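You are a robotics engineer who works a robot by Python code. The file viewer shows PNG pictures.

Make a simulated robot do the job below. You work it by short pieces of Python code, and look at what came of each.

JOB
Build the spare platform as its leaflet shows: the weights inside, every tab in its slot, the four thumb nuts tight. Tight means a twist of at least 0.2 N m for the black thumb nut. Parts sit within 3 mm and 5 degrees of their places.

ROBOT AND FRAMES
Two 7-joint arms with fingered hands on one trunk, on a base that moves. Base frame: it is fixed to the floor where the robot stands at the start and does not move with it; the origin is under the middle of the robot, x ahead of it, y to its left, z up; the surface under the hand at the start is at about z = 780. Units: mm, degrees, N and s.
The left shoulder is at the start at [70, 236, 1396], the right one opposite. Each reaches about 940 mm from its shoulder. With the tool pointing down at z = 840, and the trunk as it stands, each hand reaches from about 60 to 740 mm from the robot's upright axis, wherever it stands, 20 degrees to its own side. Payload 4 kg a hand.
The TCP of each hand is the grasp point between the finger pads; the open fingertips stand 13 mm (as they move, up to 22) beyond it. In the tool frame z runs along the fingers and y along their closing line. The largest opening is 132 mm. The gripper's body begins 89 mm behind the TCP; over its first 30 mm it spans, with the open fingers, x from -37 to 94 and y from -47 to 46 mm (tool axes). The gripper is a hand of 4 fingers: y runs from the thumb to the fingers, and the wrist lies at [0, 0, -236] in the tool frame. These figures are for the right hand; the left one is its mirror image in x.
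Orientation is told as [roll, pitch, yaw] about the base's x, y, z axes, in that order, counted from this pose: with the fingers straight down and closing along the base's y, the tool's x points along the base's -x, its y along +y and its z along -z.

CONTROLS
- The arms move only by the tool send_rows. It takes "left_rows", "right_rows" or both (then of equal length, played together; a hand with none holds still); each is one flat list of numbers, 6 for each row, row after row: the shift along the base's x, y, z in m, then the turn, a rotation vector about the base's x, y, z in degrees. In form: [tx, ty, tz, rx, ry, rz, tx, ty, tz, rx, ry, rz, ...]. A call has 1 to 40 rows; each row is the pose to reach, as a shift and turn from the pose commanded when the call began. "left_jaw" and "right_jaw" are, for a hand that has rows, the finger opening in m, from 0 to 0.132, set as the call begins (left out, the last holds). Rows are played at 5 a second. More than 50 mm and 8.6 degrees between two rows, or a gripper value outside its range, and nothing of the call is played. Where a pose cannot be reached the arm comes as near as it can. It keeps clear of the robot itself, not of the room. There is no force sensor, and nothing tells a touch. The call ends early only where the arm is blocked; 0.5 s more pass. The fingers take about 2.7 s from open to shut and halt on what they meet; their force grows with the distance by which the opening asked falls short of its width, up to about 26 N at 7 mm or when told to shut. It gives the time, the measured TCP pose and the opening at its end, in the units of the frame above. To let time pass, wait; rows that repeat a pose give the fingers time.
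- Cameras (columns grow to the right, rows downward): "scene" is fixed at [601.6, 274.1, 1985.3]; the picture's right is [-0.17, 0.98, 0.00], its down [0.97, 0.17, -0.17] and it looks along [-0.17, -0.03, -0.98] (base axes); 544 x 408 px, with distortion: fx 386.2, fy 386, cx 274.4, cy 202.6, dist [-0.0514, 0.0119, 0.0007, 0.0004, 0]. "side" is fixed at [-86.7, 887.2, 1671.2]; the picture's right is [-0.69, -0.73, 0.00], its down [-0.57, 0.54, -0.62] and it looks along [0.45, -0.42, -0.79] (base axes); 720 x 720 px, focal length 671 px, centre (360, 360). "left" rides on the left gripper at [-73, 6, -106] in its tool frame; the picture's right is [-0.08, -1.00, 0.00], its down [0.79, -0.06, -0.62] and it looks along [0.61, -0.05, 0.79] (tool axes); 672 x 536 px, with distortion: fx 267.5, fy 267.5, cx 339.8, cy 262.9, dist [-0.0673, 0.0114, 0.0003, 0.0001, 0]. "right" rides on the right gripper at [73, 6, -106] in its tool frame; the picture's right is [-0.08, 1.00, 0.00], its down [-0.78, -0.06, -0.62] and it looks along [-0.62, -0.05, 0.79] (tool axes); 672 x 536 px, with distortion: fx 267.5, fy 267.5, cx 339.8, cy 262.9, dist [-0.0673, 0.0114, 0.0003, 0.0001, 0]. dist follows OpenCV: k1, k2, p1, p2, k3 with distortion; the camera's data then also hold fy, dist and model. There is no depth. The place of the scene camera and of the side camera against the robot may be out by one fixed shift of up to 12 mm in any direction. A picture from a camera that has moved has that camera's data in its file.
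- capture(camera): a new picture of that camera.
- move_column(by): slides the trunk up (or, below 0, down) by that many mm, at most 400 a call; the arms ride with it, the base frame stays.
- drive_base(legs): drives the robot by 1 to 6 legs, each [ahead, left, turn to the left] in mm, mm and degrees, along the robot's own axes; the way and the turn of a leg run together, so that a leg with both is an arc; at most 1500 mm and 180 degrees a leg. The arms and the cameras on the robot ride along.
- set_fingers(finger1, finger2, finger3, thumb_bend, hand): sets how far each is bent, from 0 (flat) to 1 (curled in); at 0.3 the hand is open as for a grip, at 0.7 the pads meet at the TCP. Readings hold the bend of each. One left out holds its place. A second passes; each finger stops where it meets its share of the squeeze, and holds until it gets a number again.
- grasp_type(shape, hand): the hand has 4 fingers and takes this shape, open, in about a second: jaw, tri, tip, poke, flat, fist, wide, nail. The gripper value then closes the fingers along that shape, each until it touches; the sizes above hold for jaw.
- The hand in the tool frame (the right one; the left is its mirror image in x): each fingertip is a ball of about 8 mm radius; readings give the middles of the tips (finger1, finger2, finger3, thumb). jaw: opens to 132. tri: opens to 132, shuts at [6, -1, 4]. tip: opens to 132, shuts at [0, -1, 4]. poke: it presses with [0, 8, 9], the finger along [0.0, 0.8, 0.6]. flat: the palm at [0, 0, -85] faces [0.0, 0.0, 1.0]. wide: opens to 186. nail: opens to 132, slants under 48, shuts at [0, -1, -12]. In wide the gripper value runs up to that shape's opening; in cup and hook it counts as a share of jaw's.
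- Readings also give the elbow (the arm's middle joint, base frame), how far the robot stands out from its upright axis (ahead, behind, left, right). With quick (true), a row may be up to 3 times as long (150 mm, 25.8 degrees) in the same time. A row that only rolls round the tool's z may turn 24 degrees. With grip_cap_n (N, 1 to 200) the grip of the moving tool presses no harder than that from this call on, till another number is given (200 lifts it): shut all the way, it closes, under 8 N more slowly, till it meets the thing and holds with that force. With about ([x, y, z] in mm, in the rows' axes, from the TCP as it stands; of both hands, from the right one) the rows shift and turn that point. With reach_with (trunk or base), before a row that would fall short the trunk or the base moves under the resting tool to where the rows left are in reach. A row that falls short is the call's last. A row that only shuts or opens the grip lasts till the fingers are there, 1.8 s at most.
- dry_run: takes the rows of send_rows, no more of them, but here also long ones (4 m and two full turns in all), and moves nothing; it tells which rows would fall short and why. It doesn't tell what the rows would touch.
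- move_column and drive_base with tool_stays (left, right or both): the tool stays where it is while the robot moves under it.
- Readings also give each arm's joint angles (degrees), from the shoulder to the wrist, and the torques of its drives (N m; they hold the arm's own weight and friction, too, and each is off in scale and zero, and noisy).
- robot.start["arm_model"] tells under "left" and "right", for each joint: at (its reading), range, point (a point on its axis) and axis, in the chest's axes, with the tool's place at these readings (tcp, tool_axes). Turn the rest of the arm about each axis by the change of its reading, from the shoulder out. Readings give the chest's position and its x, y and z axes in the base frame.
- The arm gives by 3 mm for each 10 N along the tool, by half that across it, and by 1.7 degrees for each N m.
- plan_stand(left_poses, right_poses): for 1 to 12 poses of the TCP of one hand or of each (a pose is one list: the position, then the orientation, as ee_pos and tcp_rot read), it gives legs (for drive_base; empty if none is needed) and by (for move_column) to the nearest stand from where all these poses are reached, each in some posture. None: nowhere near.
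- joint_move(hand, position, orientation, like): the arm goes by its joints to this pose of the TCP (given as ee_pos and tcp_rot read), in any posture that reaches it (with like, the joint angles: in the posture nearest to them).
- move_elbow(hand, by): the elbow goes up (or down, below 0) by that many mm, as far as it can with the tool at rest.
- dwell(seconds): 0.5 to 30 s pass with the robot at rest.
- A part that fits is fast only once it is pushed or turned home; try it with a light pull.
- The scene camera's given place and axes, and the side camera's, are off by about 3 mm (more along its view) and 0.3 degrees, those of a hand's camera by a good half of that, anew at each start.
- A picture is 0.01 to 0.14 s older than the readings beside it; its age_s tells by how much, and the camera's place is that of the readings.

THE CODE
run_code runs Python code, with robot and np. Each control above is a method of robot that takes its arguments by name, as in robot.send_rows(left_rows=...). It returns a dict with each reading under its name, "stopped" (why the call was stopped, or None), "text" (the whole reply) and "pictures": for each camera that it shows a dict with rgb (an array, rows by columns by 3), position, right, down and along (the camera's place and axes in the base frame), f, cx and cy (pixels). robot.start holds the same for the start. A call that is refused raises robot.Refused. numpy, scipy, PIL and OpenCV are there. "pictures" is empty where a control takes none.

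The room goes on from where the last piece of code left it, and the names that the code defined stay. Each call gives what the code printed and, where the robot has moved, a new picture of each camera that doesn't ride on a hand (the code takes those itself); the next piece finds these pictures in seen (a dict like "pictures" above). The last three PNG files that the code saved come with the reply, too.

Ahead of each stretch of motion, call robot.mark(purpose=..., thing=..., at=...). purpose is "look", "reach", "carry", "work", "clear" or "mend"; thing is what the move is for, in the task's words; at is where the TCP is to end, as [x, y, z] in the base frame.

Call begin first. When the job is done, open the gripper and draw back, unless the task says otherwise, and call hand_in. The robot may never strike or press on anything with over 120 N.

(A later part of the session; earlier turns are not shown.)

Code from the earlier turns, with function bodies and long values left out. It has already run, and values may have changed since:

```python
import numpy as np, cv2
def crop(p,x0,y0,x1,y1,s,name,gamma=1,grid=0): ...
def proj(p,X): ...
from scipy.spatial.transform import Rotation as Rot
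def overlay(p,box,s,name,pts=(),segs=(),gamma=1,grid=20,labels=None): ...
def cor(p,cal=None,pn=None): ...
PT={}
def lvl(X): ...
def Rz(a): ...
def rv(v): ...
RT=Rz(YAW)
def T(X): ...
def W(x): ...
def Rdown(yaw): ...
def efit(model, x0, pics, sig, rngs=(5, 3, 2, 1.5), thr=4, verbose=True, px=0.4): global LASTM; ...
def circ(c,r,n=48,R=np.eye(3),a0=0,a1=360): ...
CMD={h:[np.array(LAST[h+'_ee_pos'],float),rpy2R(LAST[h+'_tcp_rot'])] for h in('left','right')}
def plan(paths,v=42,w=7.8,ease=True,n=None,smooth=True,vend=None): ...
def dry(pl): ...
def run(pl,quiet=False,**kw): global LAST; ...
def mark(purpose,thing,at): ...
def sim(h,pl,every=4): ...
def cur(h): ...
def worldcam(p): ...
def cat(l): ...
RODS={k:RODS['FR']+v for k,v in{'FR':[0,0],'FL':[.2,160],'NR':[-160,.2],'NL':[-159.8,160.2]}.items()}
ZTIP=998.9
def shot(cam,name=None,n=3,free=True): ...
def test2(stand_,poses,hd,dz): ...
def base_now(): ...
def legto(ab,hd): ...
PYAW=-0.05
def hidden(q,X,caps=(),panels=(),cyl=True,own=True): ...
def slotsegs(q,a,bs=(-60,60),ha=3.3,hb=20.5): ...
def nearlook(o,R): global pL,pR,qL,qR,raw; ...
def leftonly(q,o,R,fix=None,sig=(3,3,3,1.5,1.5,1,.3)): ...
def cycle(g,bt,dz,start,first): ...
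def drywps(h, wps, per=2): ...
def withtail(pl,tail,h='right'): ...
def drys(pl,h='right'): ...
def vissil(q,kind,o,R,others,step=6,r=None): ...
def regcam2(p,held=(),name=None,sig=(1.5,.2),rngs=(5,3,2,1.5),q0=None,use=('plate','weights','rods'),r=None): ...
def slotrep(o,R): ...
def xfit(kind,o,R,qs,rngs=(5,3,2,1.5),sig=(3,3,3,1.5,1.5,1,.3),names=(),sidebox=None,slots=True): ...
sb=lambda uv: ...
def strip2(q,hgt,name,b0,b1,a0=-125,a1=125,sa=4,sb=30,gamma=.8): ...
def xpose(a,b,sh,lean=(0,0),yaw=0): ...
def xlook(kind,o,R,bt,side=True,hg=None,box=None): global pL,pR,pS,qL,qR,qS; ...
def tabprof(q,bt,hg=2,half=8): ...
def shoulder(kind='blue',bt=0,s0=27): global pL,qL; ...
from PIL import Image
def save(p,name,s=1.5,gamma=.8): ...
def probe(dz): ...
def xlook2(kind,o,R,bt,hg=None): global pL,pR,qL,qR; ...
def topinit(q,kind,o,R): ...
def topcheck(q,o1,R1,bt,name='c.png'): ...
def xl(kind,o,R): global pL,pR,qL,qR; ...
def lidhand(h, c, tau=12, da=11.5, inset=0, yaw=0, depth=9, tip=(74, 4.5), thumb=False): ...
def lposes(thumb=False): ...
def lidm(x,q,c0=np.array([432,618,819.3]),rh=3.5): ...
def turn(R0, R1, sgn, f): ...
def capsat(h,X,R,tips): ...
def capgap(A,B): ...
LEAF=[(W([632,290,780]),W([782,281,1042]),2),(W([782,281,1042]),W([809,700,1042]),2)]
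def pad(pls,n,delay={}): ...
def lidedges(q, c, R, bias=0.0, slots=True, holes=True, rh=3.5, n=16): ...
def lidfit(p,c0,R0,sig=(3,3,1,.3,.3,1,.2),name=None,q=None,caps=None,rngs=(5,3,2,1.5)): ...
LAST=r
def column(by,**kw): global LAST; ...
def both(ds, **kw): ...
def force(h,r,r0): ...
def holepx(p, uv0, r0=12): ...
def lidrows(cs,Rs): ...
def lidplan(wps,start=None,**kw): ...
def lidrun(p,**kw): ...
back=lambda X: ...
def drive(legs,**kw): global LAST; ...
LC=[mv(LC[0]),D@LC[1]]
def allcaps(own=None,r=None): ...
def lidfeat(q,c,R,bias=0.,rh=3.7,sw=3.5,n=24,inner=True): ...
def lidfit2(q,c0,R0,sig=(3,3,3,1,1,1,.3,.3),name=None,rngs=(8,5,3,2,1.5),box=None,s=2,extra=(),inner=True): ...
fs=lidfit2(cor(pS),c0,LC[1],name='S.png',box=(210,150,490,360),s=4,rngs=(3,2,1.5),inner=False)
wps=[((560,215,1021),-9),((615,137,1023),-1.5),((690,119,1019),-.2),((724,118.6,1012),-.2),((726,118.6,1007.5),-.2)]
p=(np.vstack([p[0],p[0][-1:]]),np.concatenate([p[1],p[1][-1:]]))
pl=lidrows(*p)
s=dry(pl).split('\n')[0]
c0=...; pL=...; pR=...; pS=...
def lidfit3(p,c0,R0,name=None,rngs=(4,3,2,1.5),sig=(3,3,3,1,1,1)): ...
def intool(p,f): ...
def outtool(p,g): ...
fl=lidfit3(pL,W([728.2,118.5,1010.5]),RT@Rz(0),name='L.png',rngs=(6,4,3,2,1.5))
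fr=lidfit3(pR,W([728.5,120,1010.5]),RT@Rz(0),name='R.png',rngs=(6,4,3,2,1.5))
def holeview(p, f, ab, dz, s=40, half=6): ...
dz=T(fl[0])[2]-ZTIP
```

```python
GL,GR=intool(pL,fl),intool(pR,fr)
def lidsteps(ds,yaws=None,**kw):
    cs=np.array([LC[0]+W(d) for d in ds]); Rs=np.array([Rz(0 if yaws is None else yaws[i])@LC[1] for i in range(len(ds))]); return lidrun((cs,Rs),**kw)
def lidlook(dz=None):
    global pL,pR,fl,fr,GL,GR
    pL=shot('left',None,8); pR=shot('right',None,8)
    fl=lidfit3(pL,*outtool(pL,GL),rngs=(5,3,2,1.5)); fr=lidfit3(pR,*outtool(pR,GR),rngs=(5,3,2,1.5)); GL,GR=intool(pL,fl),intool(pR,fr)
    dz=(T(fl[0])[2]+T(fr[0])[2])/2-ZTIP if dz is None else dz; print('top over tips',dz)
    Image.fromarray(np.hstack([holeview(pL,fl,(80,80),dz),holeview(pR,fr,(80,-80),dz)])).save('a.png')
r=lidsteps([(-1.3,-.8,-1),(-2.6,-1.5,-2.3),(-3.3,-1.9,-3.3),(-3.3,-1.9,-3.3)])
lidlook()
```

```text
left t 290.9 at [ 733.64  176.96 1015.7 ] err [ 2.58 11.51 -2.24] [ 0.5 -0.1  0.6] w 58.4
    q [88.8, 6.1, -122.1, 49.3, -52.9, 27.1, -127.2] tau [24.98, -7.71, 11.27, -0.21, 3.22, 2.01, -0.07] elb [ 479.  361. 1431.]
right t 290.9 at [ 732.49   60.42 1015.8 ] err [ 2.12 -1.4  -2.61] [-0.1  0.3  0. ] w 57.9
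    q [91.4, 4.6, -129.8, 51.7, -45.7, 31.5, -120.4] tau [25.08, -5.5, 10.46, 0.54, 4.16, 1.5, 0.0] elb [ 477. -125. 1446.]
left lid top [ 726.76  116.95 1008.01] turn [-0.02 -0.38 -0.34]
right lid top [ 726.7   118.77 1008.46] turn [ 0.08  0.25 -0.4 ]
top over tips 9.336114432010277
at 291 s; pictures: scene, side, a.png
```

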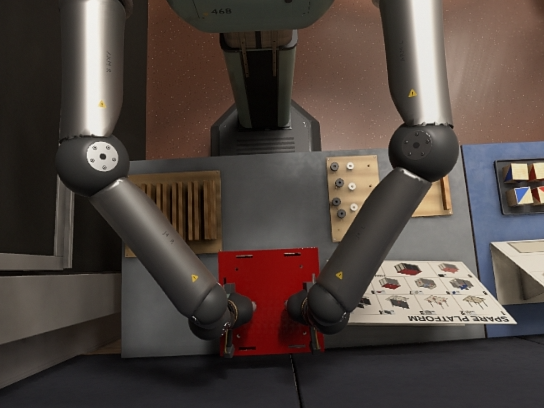

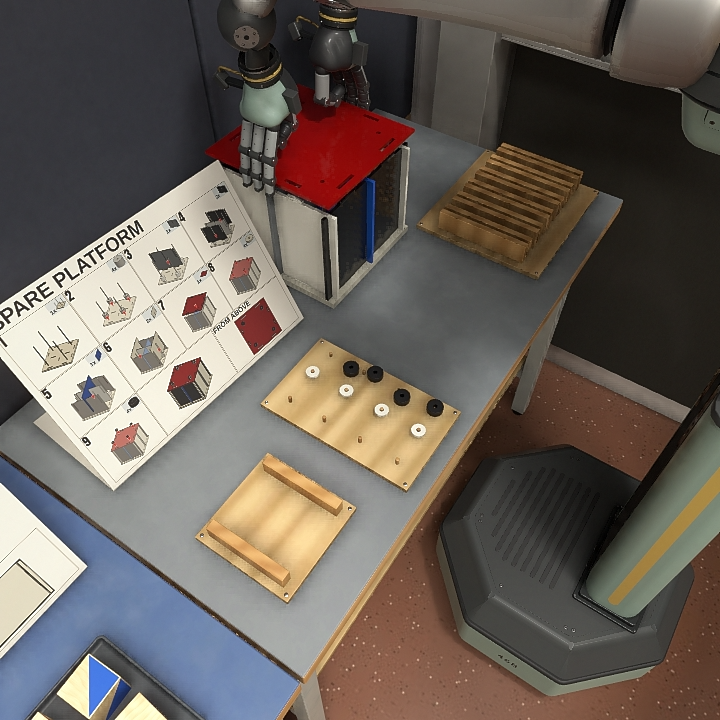

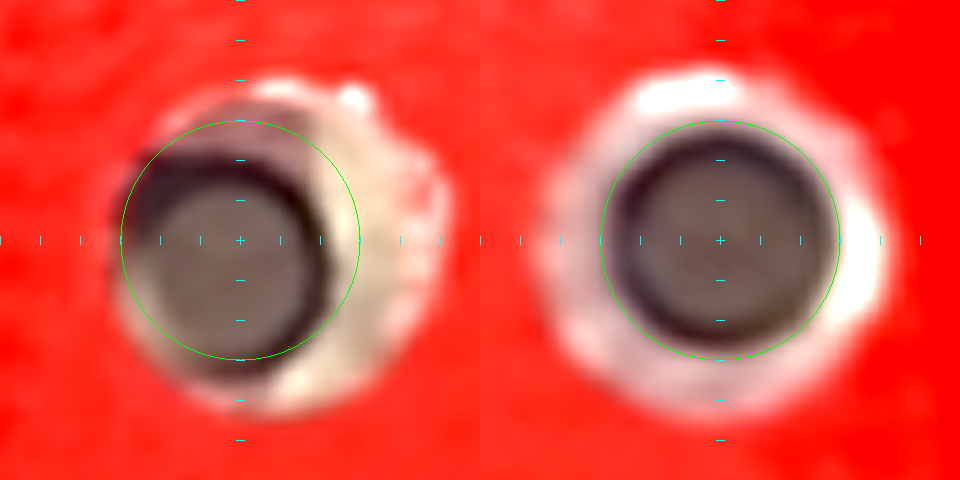

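```python
B4=LAST
r=lidsteps([(-.3,-.1,-1),(-.4,-.1,-2.5),(-.4,-.1,-4),(-.4,-.1,-6),(-.4,-.1,-8),(-.4,-.1,-10),(-.4,-.1,-10)],[.12,.23,.23,.23,.23,.23,.23])
for h in CMD: print(h,r[h+'_bend'],'force',force(h,r,B4))
lidlook()
crop(pL,200,20,400,400,3,'L.png',.6,20); crop(pR,300,20,520,400,3,'R.png',.6,20)
```

```text
left t 292.5 at [ 732.87  175.39 1004.7 ] err [ 2.41 10.01 -3.24] [0.6  0.   0.37] w 58.9
    q [87.6, 5.5, -122.5, 48.3, -52.2, 26.9, -127.2] tau [25.01, -7.61, 11.76, 0.67, 3.42, 2.04, 0.01] elb [ 479.  358. 1424.]
right t 292.5 at [ 732.58   59.48 1006.  ] err [ 2.39 -2.28 -2.41] [-0.3   0.4  -0.33] w 57.9
    q [90.3, 4.1, -130.2, 50.5, -45.1, 31.5, -120.6] tau [25.43, -6.31, 10.57, 1.1, 4.38, 1.55, 0.04] elb [ 477. -120. 1435.]
left [0.28, 0.29, 0.28, 1.0] force [-0.9 -0.4  0.7]
right [0.27, 0.28, 0.28, 1.0] force [-0.6  0.9  0.8]
left lid top [725.1  115.65 997.69] turn [-0.1  -0.3  -0.02]
right lid top [725.68 117.33 998.3 ] turn [-0.55 -0.66 -0.19]
top over tips -0.9035544222298313
at 293 s; pictures: scene, side, a.png, L.png, R.png
```

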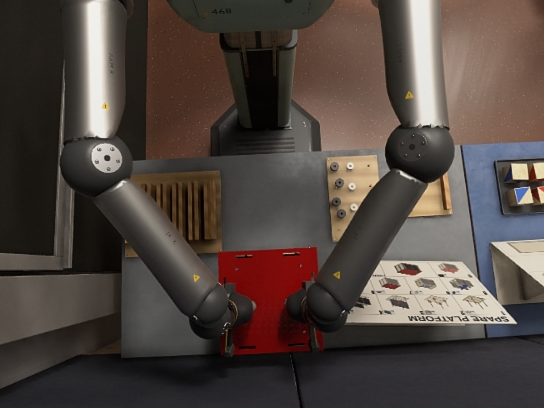

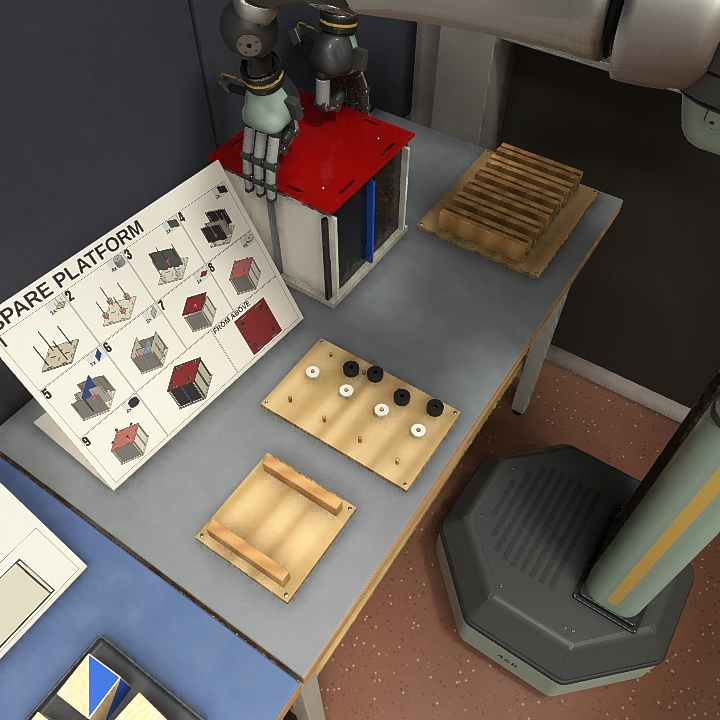

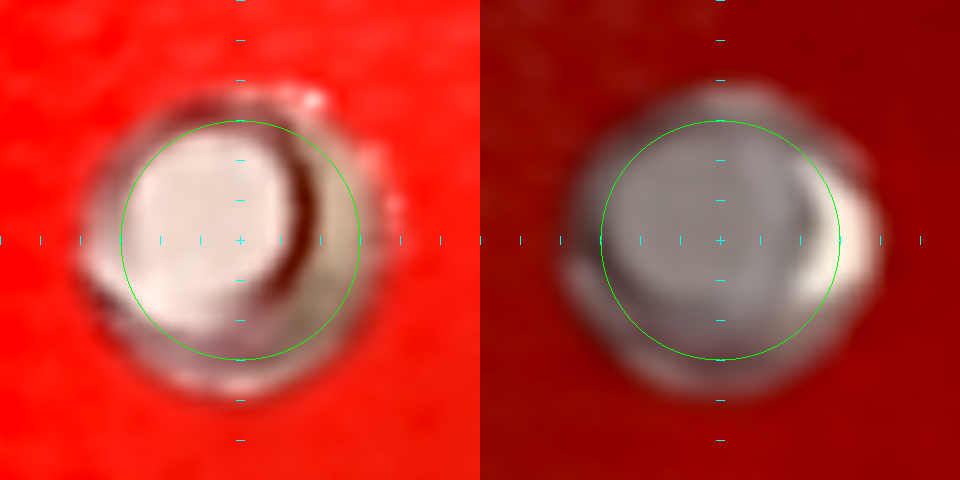

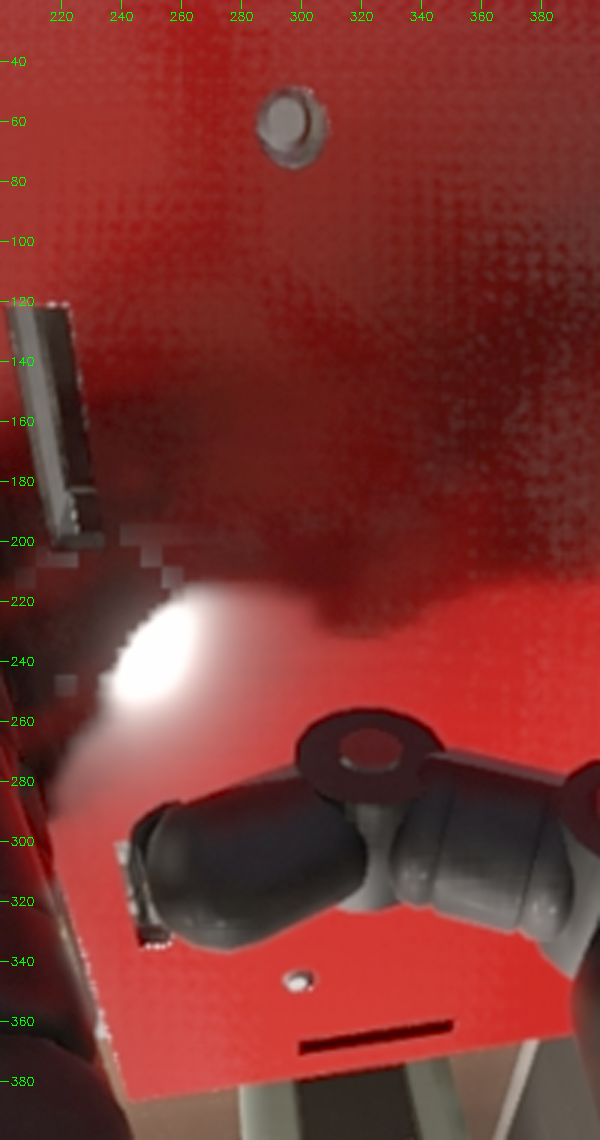

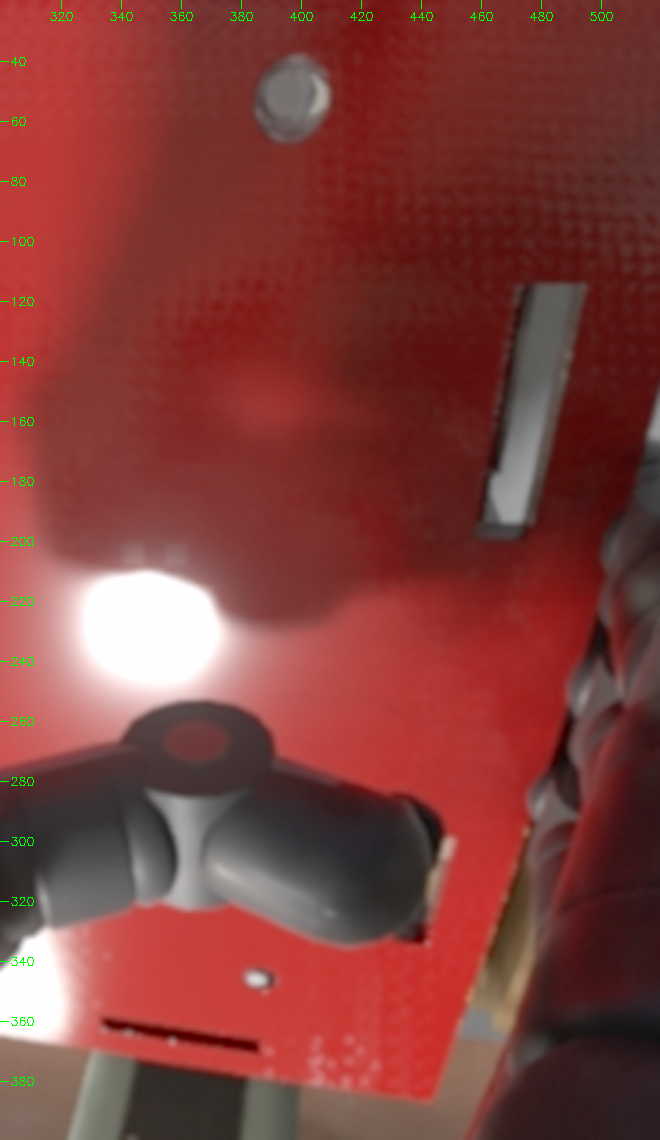

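```python
r=lidsteps([(.1,.3,-2),(.2,.5,-5),(.3,.6,-8),(.3,.6,-10),(.3,.6,-12),(.3,.6,-14),(.3,.6,-16),(.3,.6,-17),(.3,.6,-17)])
for h in CMD: print(h,r[h+'_bend'],'force',force(h,r,B4))
lidlook(); pS=shot('side',None,6)
crop(pS,195,90,425,240,5,'S.png',.7,20); 
Image.fromarray(np.hstack([crop(pL,180,20,400,400,3,'L.png',.6,20),crop(pR,300,20,520,400,3,'L.png',.6,20)])).save('L.png')
```

```text
left t 294.4 at [733.05 176.17 987.5 ] err [ 2.29 10.19 -3.44] [ 0.6  -0.1   0.37] w 58.9
    q [85.7, 4.4, -123.6, 45.7, -50.9, 27.3, -127.8] tau [23.51, -8.07, 9.82, 0.48, 2.77, 2.16, -0.02] elb [ 476.  351. 1412.]
right t 294.4 at [733.82  60.42 990.7 ] err [ 3.33 -1.93 -0.71] [-0.3   0.3  -0.23] w 57.9
    q [88.1, 2.8, -131.2, 47.4, -43.9, 32.1, -121.1] tau [25.56, -6.53, 9.3, -0.2, 3.84, 1.54, -0.02] elb [ 477. -117. 1421.]
left [0.28, 0.29, 0.28, 1.0] force [-1.6  0.6 -1.6]
right [0.28, 0.28, 0.28, 1.0] force [ 0.4 -0.1  0.3]
left lid top [726.99 116.51 980.91] turn [ 0.04 -0.16  0.34]
right lid top [726.95 117.78 982.5 ] turn [0.04 0.16 0.03]
top over tips -17.19544927662116
at 294 s; pictures: scene, side, a.png, S.png, L.png
```

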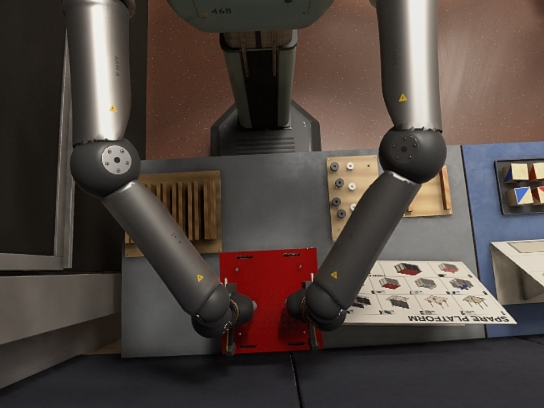

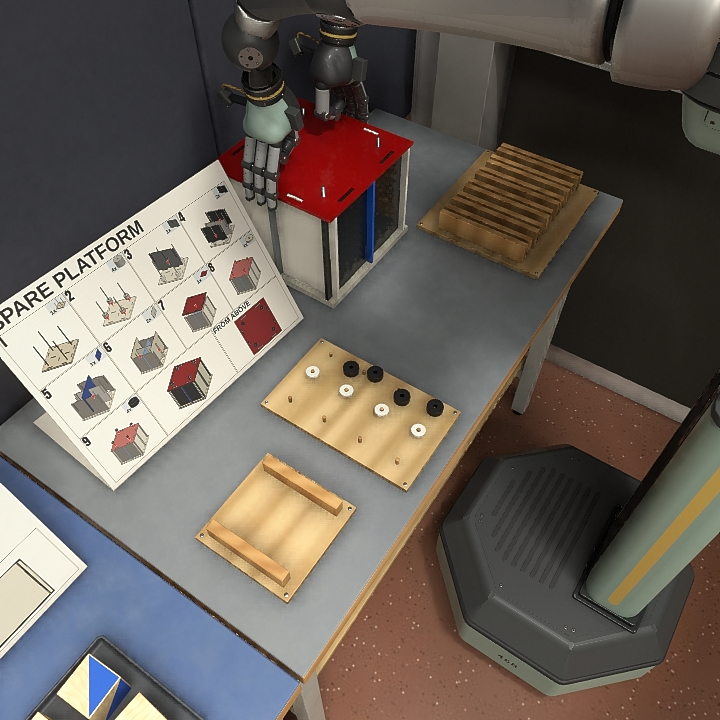

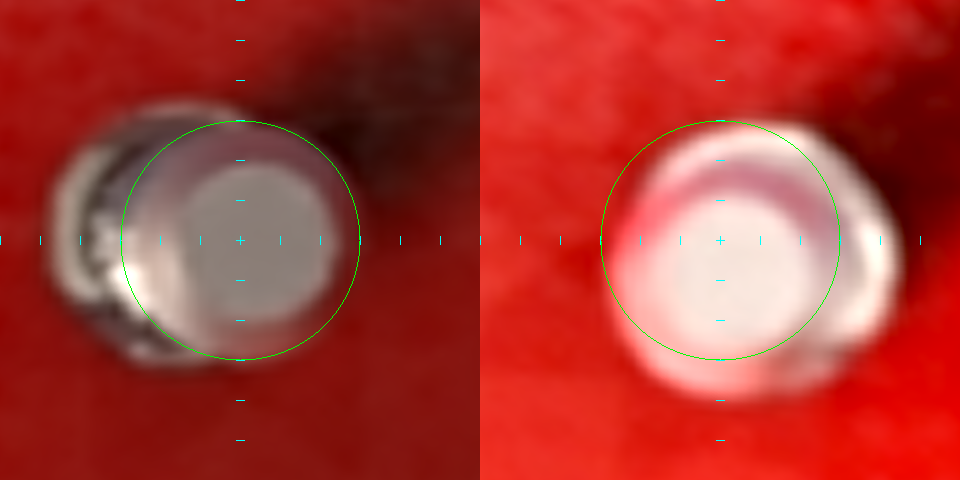

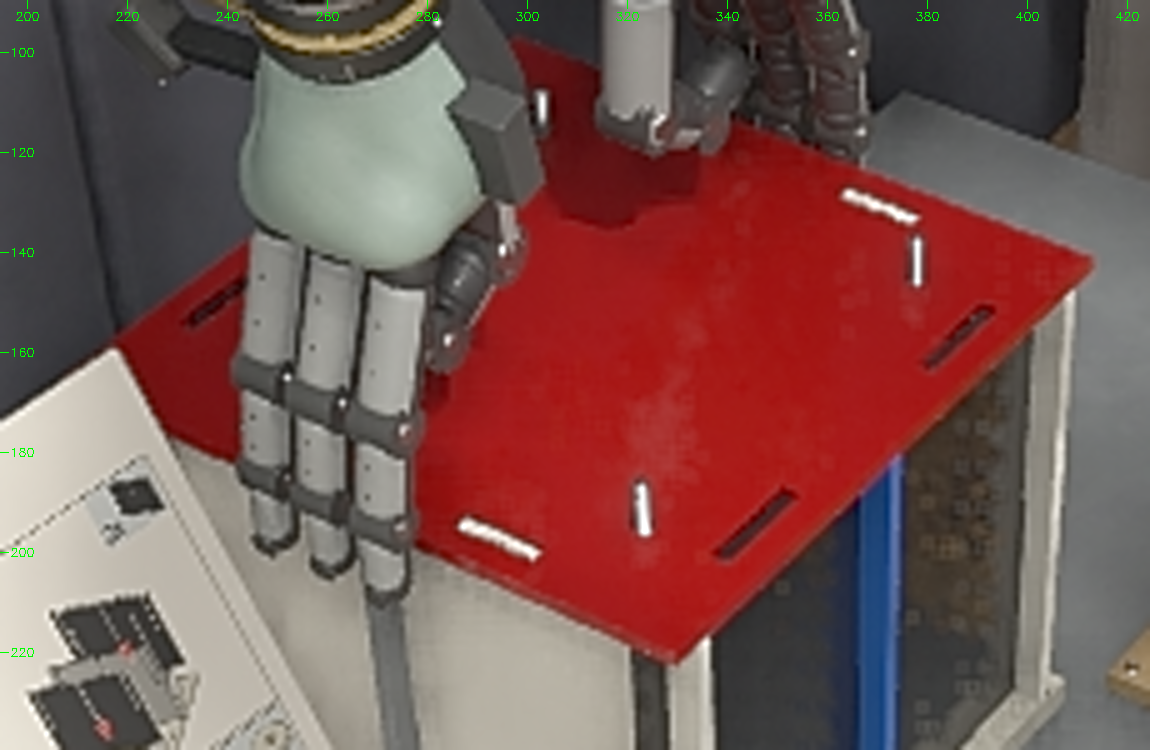

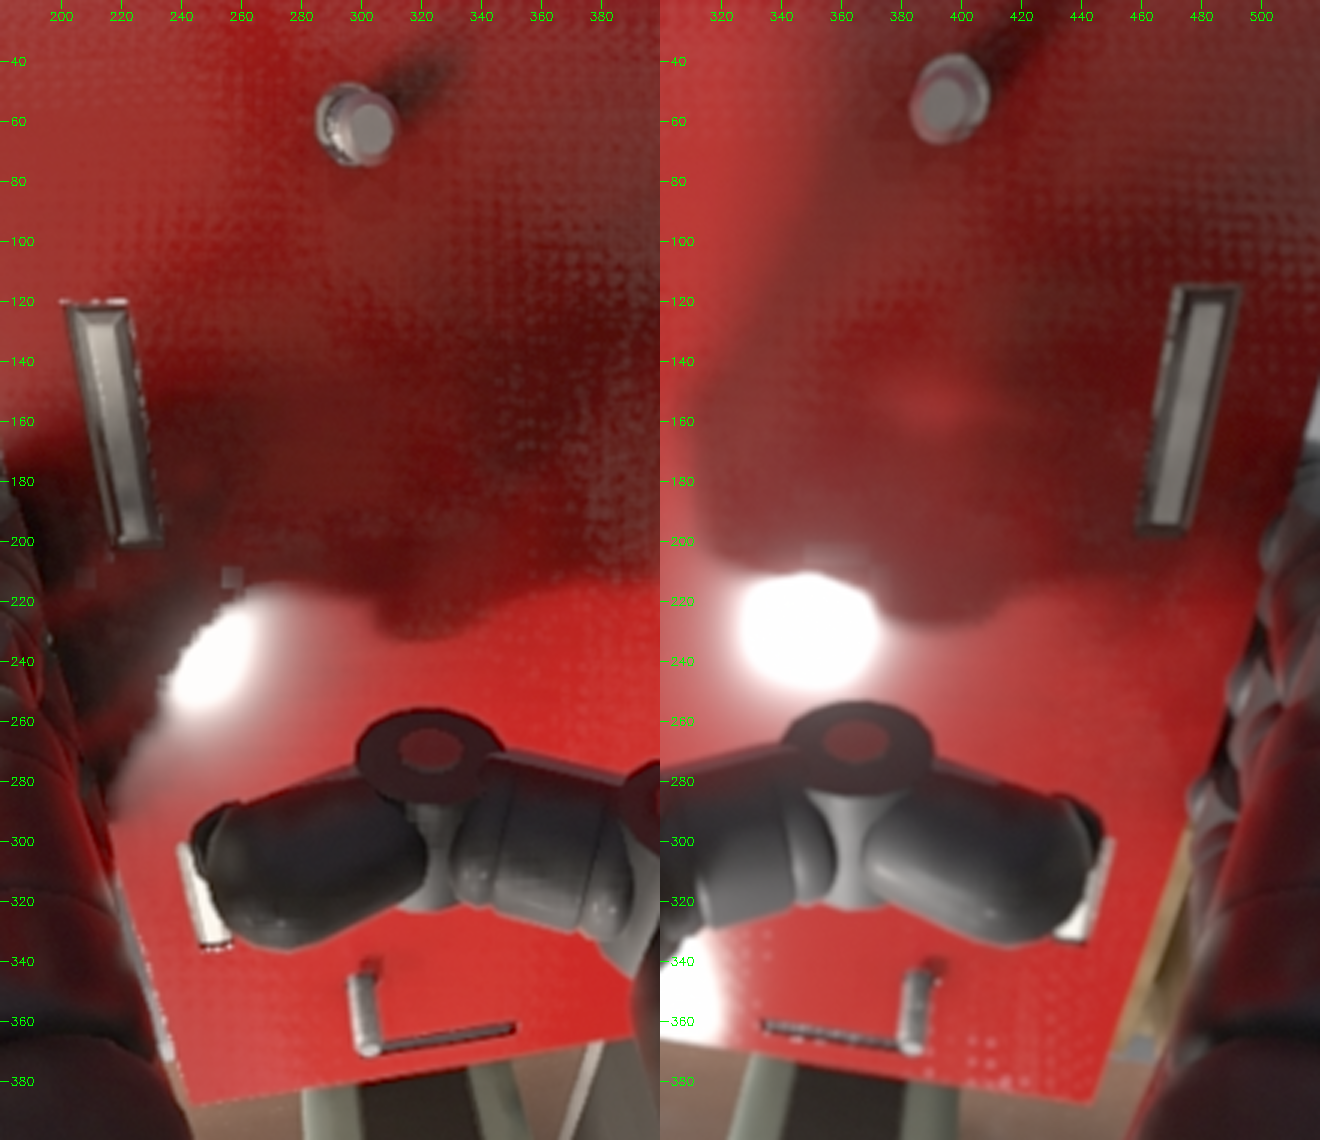

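```python
def work(h,y): return [('rod'+k,h,np.r_[RODS[k],995],Rdown(y)) for k in RODS]+[('tray',h,np.array([a,b,800.]),Rdown(y)) for a,b in((343,386),(540,386),(342,336),(493,346))]
for st,hd in(((55,289),19),((60,250),19),((60,220),22),((60,200),25),((62,170),28),((60,240),14)):
    for dz in(50,0,-50): print('R',st,hd,dz,test2(st,work('right',0),hd,dz))
for st,hd in(((65,116),-20),((65,116),-25),((65,150),-28)):
    for dz in(50,0,-50): print('L',st,hd,dz,test2(st,work('left',180),hd,dz))
print(LAST['stands out'], PT)
```

```text
R (55, 289) 19 50 [22, 22, 23, 24, 30, 31, 32, 31]
R (55, 289) 19 0 [17, 16, 17, 20, 23, 29, 25, 28]
R (55, 289) 19 -50 [16, 17, 17, 18, 23, 25, 22, 26]
R (60, 250) 19 50 [22, 22, 23, 21, 26, 26, 31, 30]
R (60, 250) 19 0 [19, 17, 16, 21, 22, 27, 25, 28]
R (60, 250) 19 -50 [17, 15, 15, 18, 21, 26, 22, 25]
R (60, 220) 22 50 [20, 24, 19, 24, 24, 25, 29, 30]
R (60, 220) 22 0 [18, 19, 16, 19, 22, 26, 24, 28]
R (60, 220) 22 -50 [14, 12, 15, 15, 19, 24, 24, 26]
R (60, 200) 25 50 [23, 21, 20, 21, 24, 25, 29, 30]
R (60, 200) 25 0 [17, 20, 17, 12, 22, 27, 25, 28]
R (60, 200) 25 -50 [15, 16, 17, 19, 20, 26, 22, 26]
R (62, 170) 28 50 [23, 21, 20, 22, 22, 24, 27, 30]
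R (62, 170) 28 0 [20, 20, 19, 20, 21, 26, 24, 27]
R (62, 170) 28 -50 [15, 16, 18, 20, 19, 24, 24, 27]
R (60, 240) 14 50 [25, 25, 22, 22, 23, 19, 28, 26]
R (60, 240) 14 0 [18, 25, 21, 23, 22, 20, 23, 26]
R (60, 240) 14 -50 [15, 15, 16, 19, 17, 21, 20, 26]
L (65, 116) -20 50 [21, 22, 23, 20, 32, 43, 31, 44]
L (65, 116) -20 0 [22, 20, 20, 21, 22, 39, 22, 37]
L (65, 116) -20 -50 [16, 18, 19, 18, 14, 33, 13, 30]
L (65, 116) -25 50 [23, 23, 22, 24, 30, 47, 29, 44]
L (65, 116) -25 0 [20, 14, 22, 18, 21, 42, 21, 36]
L (65, 116) -25 -50 [15, 18, 21, 18, 12, 36, 12, 28]
L (65, 150) -28 50 [26, 23, 23, 23, 29, 47, 29, 43]
L (65, 150) -28 0 [20, 19, 19, 16, 20, 41, 21, 34]
L (65, 150) -28 -50 [14, 16, 16, 13, 11, 33, 11, 26]
[774.0, 288.0, 321.0, 314.0] {'Lnr': array([588.16, 191.98, 793.43]), 'Lnl': array([561.58, 309.18, 793.37]), 'Snr': array([662.29, 157.39, 793.3 ]), 'Snm': array([638.08, 264.58, 793.33]), 'Snl': array([614.25, 371.95, 793.22]), 'Lmr': array([695.46, 216.2 , 793.35]), 'Lml': array([668.84, 333.35, 793.36]), 'Sfr': array([750.47, 177.59, 793.29]), 'Sfm': array([725.71, 284.53, 793.29]), 'Sfl': array([701.18, 391.6 , 793.35]), 'Lfr': array([802.31, 241.11, 793.38]), 'bn': array([ 396.27, -216.01,  980.81]), 'cFR': array([832.15, 179.65, 793.32]), 'cNL': array([532.76, 369.12, 793.33]), 'cNR': array([588.08, 125.15, 793.28]), 'lhFL': array([344.89, 794.22, 819.07]), 'lhFR': array([380.61, 638.13, 818.97]), 'lhNL': array([189.07, 758.67, 819.02]), 'lhNR': array([224.5 , 602.89, 819.05]), 'n1': array([259.55, 403.66, 803.58]), 'n2': array([308.7 , 426.79, 803.52]), 'n3': array([370.03, 425.46, 803.43]), 'n4': array([403.96, 446.46, 803.39]), 'rkN': array([339.03,  42.41, 788.19]), 'tFLr': array([741.85, 370.45, 998.2 ]), 'tFR': array([484.83, 438.43, 788.35]), 'tFRr':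 array([777.72, 214.68, 998.27]), 'tNLr': array([587.05, 334.35, 998.14]), 'tNR': array([235.97, 382.  , 788.33]), 'tNRr': array([621.99, 179.59, 998.23]), 'w1': array([235.07, 510.8 , 818.25]), 'w1f': array([596.73,  26.99, 980.53]), 'w2': array([299.75, 525.33, 818.23]), 'w2f': array([618.75, -67.58, 979.5 ]), 'w2n': array([ 375.21, -121.7 ,  982.09]), 'w3': array([364.01, 539.84, 818.2 ]), 'w4': array([428.29, 554.67, 818.23]), 'wa1': array([248.68, 452.4 , 799.94]), 'wa2': array([313.13, 466.83, 799.88]), 'wa3': array([377.3 , 481.55, 799.88]), 'wa4': array([441.55, 496.15, 799.88]), 'Lfl': array([776.31, 358.7 , 793.33])}
at 294 s; pictures: none, as the robot has not moved
```

```python
b0,h0=base_now(); b1,h1=np.array([58,235.]),20.
D=Rz(h1-h0); back=lambda x:T(W([*b0,0])+D.T@(W(x)-W([*b1,0])))
WA=[T(PT['wa%d'%i]) for i in(1,2,3,4)]; print(WA)
tR=(back([538,386,1010]),D.T@Rdown(90)); tL=(back([290,600,985]),D.T@Rdown(40)); print(tR[0],tL[0])
cl,cr=cur('left'),cur('right'); Rl,Rr=CMD['left'][1],CMD['right'][1]
rel=[(3,-.7),(6,-1.2),(9,-1.2),(12,0),(14.5,3),(15,12)]
pre={h:(np.array([W(c_+[0,sg*s,z]) for s,z in rel]),np.array([CMD[h][1]]*len(rel))) for h,c_,sg in(('left',cl,1),('right',cr,-1))}
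keep={h:list(CMD[h]) for h in CMD}
for h in CMD: CMD[h]=[pre[h][0][-1],pre[h][1][-1]]
wl=[(cl+[-6,15,50],Rl),((665,200,1055),turn(Rl,tL[1],1,.15)),((520,300,1040),turn(Rl,tL[1],1,.6)),tL]
wr=[(cr+[-4,-15,50],Rr),((680,40,1052),turn(Rr,tR[1],-1,.12)),((610,55,1040),turn(Rr,tR[1],-1,.6)),tR]
pa={**plan({'left':wl}),**plan({'right':wr})}; print({h:len(pa[h][0]) for h in pa})
pp=pad(pa,max(len(pa[h][0]) for h in pa))
for h in CMD: CMD[h]=keep[h]
pl={h:(np.vstack([pre[h][0],pp[h][0]]),np.concatenate([pre[h][1],pp[h][1]])) for h in pre}
print(len(pl['left'][0]),dry(pl).split('\n')[0][:300])
tp={h:LAST[h+'_fingertips'] for h in CMD}
CP=[{h:capsat(h,pl[h][0][i],pl[h][1][i],tp[h]) for h in pl} for i in range(len(pl['left'][0]))]
ROD=[(W([*RODS[k],980]),W([*RODS[k],ZTIP]),3) for k in RODS]
print([round(capgap(c_['left'],c_['right'])) for c_ in CP]); print([round(capgap(LEAF,c_['left'])) for c_ in CP])
print([round(capgap(ROD,c_['left']+c_['right'])) for c_ in CP]); print([round(min(min(a[2],b[2])-r_ for a,b,r_ in c_['right'])) for c_ in CP])
sim('left',pl,5); sim('right',pl,5); print(legto(b1,h1))
```

```text
[array([342.73, 386.06, 799.94]), array([408.77, 385.85, 799.88]), array([474.61, 385.99, 799.88]), array([540.5 , 386.  , 799.88])]
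[ 567.58   92.2  1010.  ] [408.57 378.58 985.  ]
{'left': 13, 'right': 18}
24 every row is in reach
[11, 17, 23, 29, 34, 35, 35, 37, 53, 71, 96, 126, 154, 179, 204, 227, 248, 258, 251, 234, 217, 200, 190, 185]
[22, 19, 16, 13, 11, 10, 12, 26, 54, 86, 119, 144, 166, 190, 213, 236, 258, 273, 281, 281, 281, 281, 281, 281]
[55, 57, 59, 61, 64, 65, 65, 69, 63, 59, 60, 59, 57, 55, 52, 51, 50, 50, 50, 52, 55, 58, 58, 58]
[960, 959, 959, 960, 963, 972, 987, 1012, 1021, 1023, 1023, 1023, 1023, 1022, 1021, 1020, 1019, 1017, 1014, 1010, 1005, 1001, 997, 996]
0 [731. 169. 990.] [  85.    4. -124.   44.  -50.   29. -128.] 0.0 elb [ 478.  342. 1408.]
5 [ 731.  181. 1003.] [  87.    7. -123.   47.  -51.   28. -129.] 0.0 elb [ 479.  357. 1419.]
10 [ 616.  226. 1053.] [  95.   29. -115.   92.  -59.    7. -110.] 0.0 elb [ 452.  485. 1471.]
15 [ 465.  339. 1020.] [  94.   50. -121.  122.  -61.  -11.  -96.] 0.0 elb [ 381.  592. 1459.]
20 [409. 379. 985.] [  90.   56. -126.  126.  -60.  -20.  -94.] 0.0 elb [ 352.  618. 1439.]
23 [409. 379. 985.] [  90.   56. -126.  126.  -60.  -20.  -94.] 0.0 elb [ 352.  618. 1439.]
0 [730.  59. 991.] [  87.    1. -132.   44.  -44.   34. -122.] 0.0 elb [ 473. -108. 1416.]
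5 [ 730.   47. 1003.] [  89.    3. -131.   47.  -44.   33. -122.] 0.0 elb [ 474. -123. 1428.]
10 [ 662.   44. 1051.] [  96.   17. -119.   79.  -54.   11.  -92.] 0.0 elb [ 466. -203. 1473.]
15 [ 618.   53. 1042.] [  92.   16. -112.   87.  -64.   -0.  -50.] 0.0 elb [ 467. -198. 1455.]
20 [ 580.   76. 1022.] [  86.   13. -107.   86.  -72.   -4.  -12.] 0.0 elb [ 470. -174. 1423.]
23 [ 568.   92. 1010.] [  83.   10. -105.   83.  -73.   -5.    3.] 0.0 elb [ 470. -159. 1407.]
[13.726844159246097, 119.09063857860205, 20.16740921225496]
at 294 s; pictures: scene, side
```

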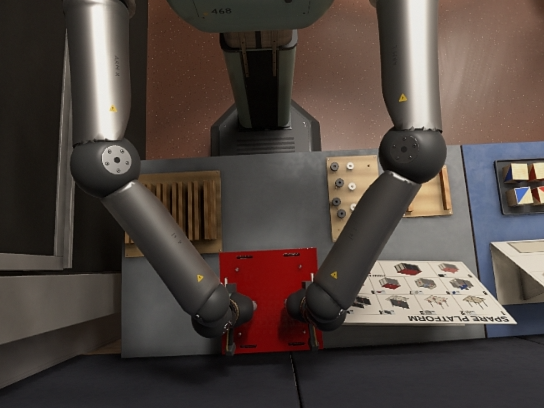

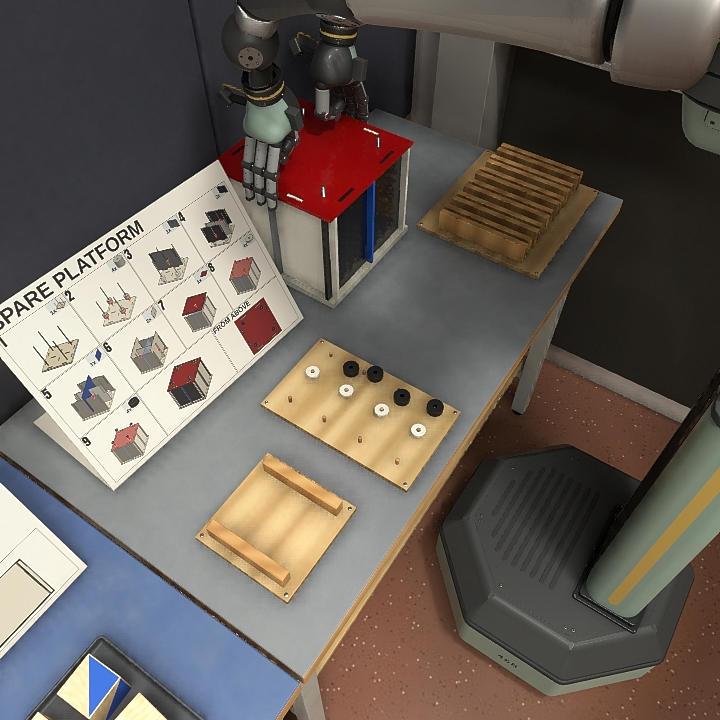

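```python
for i,da_ in((3,-1),(4,-3),(5,-8),(6,-8),(7,-5)): pl['left'][0][i]+=W([da_,0,0])
mark('clear','red lid',tR[0])
r=run(pl)
pS=shot('side',None,8); pC=shot('scene',None,8); qS=cor(pS)
fs=lidfit2(qS,W([726,117.3,981.6]),RT@Rz(PYAW),name='S.png',box=(200,80,430,240),s=5,rngs=(3,2,1.5),inner=False,sig=(1,1,1,1,1,1,.3,.3))
crop(pC,210,235,335,365,8,'C.png',.7)
```

```text
left t 299.6 at [408.59 381.56 985.9 ] err [0.02 2.98 0.9 ] [-0.   -0.    0.17] w 46.2
    q [89.6, 55.5, -124.5, 127.4, -61.3, -20.7, -93.1] tau [13.19, 0.4, 6.24, 2.84, -0.05, -0.03, -0.08] elb [ 351.  623. 1434.]
right t 299.6 at [ 568.74   97.52 1010.8 ] err [1.16 5.32 0.8 ] [-0.03 -0.09 -0.13] w 45.2
    q [84.9, 11.0, -106.3, 85.7, -72.2, -4.0, 5.0] tau [20.15, 0.89, 7.2, 1.69, -0.04, 0.2, -0.06] elb [ 475. -157. 1414.]
fit [-0.35  0.36 -0.97  0.56  0.37  0.07  0.    0.  ] +- [0.98 0.95 0.9  0.47 0.64 0.38 0.3  0.3 ] n [16] med px 0.16
side lid top [725.65 117.67 980.63] turn [0.56 0.37 0.02]
at 300 s; pictures: scene, side, S.png, C.png
```

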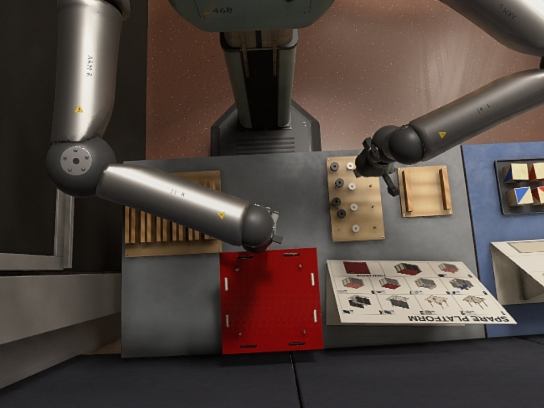

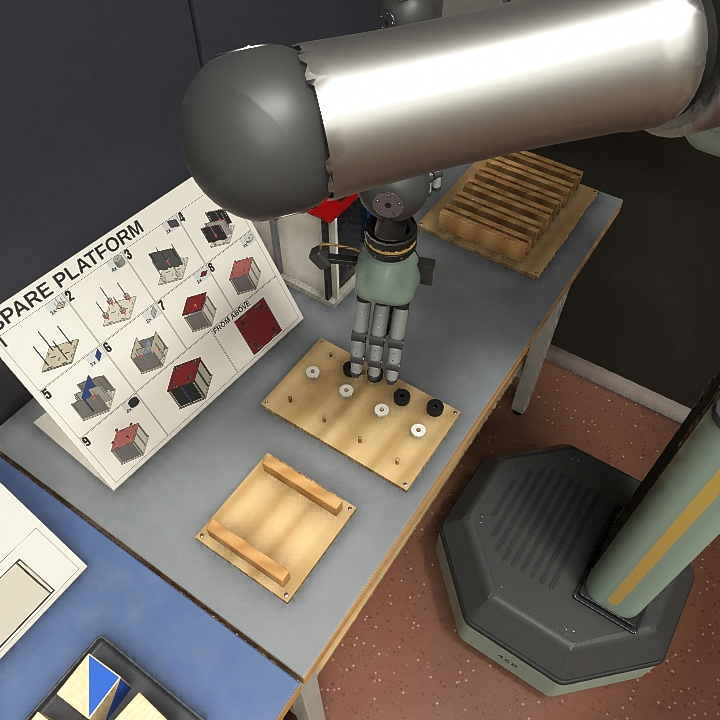

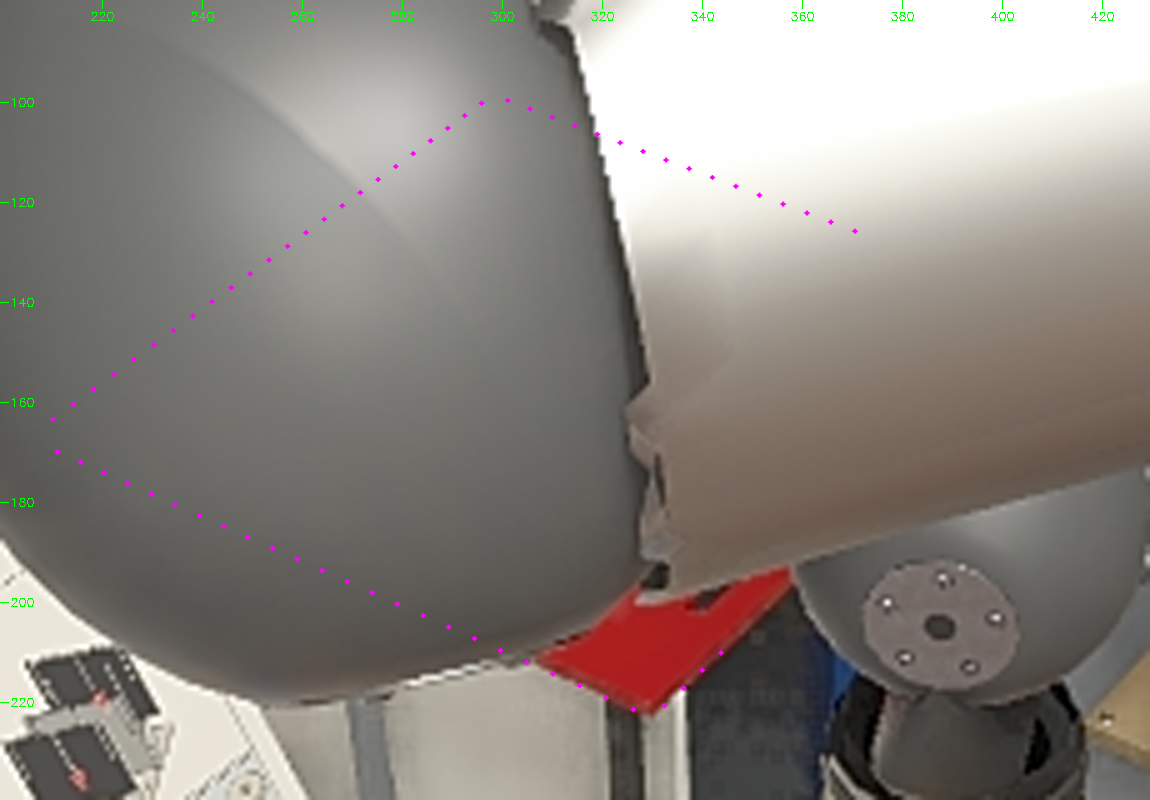

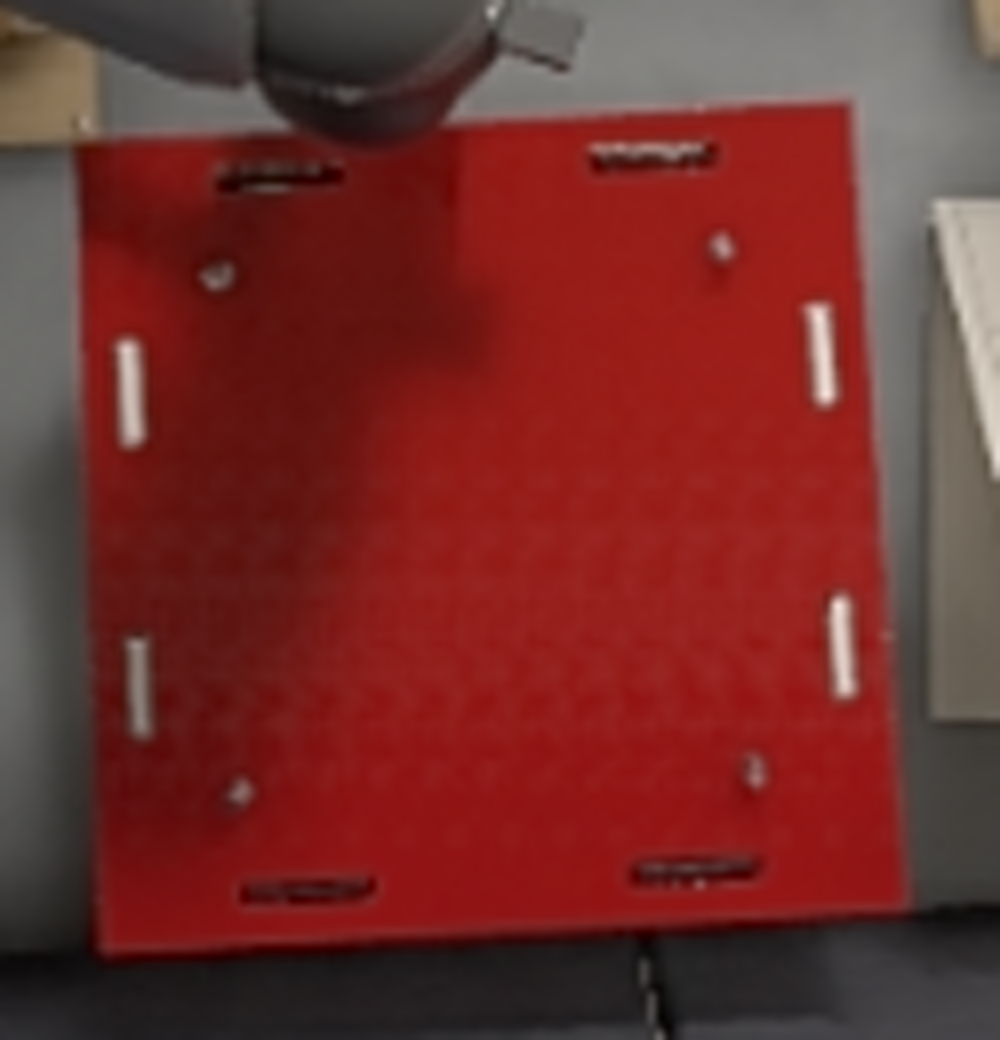

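```python
pR0=shot('right',None,6); save(pR0,'R0.png')
mark('reach','white washer',(540.5,386,803))
r,mv,D=drive([legto(b1,h1)])
pR=shot('right',None,8); pS=shot('side',None,8); qS=cor(pS); save(pR,'R.png')
fs=lidfit2(qS,W([726,117.3,981.6]),RT@Rz(PYAW),name='S.png',box=(200,80,430,240),s=5,rngs=(3,2,1.5),inner=False,sig=(1,1,1,1,1,1,.3,.3))
```

```text
left t 301.6 at [292.57 604.4  983.6 ] err [-0.05  4.04 -1.4 ] [-0.   -0.    0.06] w 46.2
    q [89.6, 55.6, -124.5, 127.4, -61.3, -20.7, -93.2] tau [12.83, -0.81, 6.59, 2.52, -0.05, 0.05, 0.0] elb [ 155.  810. 1433.]
right t 301.6 at [ 538.34  389.82 1009.3 ] err [-1.68  4.17 -0.7 ] [-0.1   0.   -0.34] w 45.2
    q [84.8, 11.0, -106.3, 85.7, -72.2, -4.0, 4.9] tau [20.68, 2.03, 7.25, 1.9, -0.03, 0.09, 0.02] elb [ 538.  114. 1413.]
base (array([ 55.08, 236.32]), np.float64(19.64570484612705)) turn 20.004582580594672
fit [ 0.32 -0.17 -0.41  0.46 -0.05  0.65  0.    0.  ] +- [0.54 0.67 0.6  0.19 0.16 0.26 0.3  0.3 ] n [46] med px 0.13
side lid top [726.32 117.13 981.19] turn [ 0.46 -0.05  0.6 ]
at 302 s; pictures: scene, side, R0.png, R.png, S.png
```

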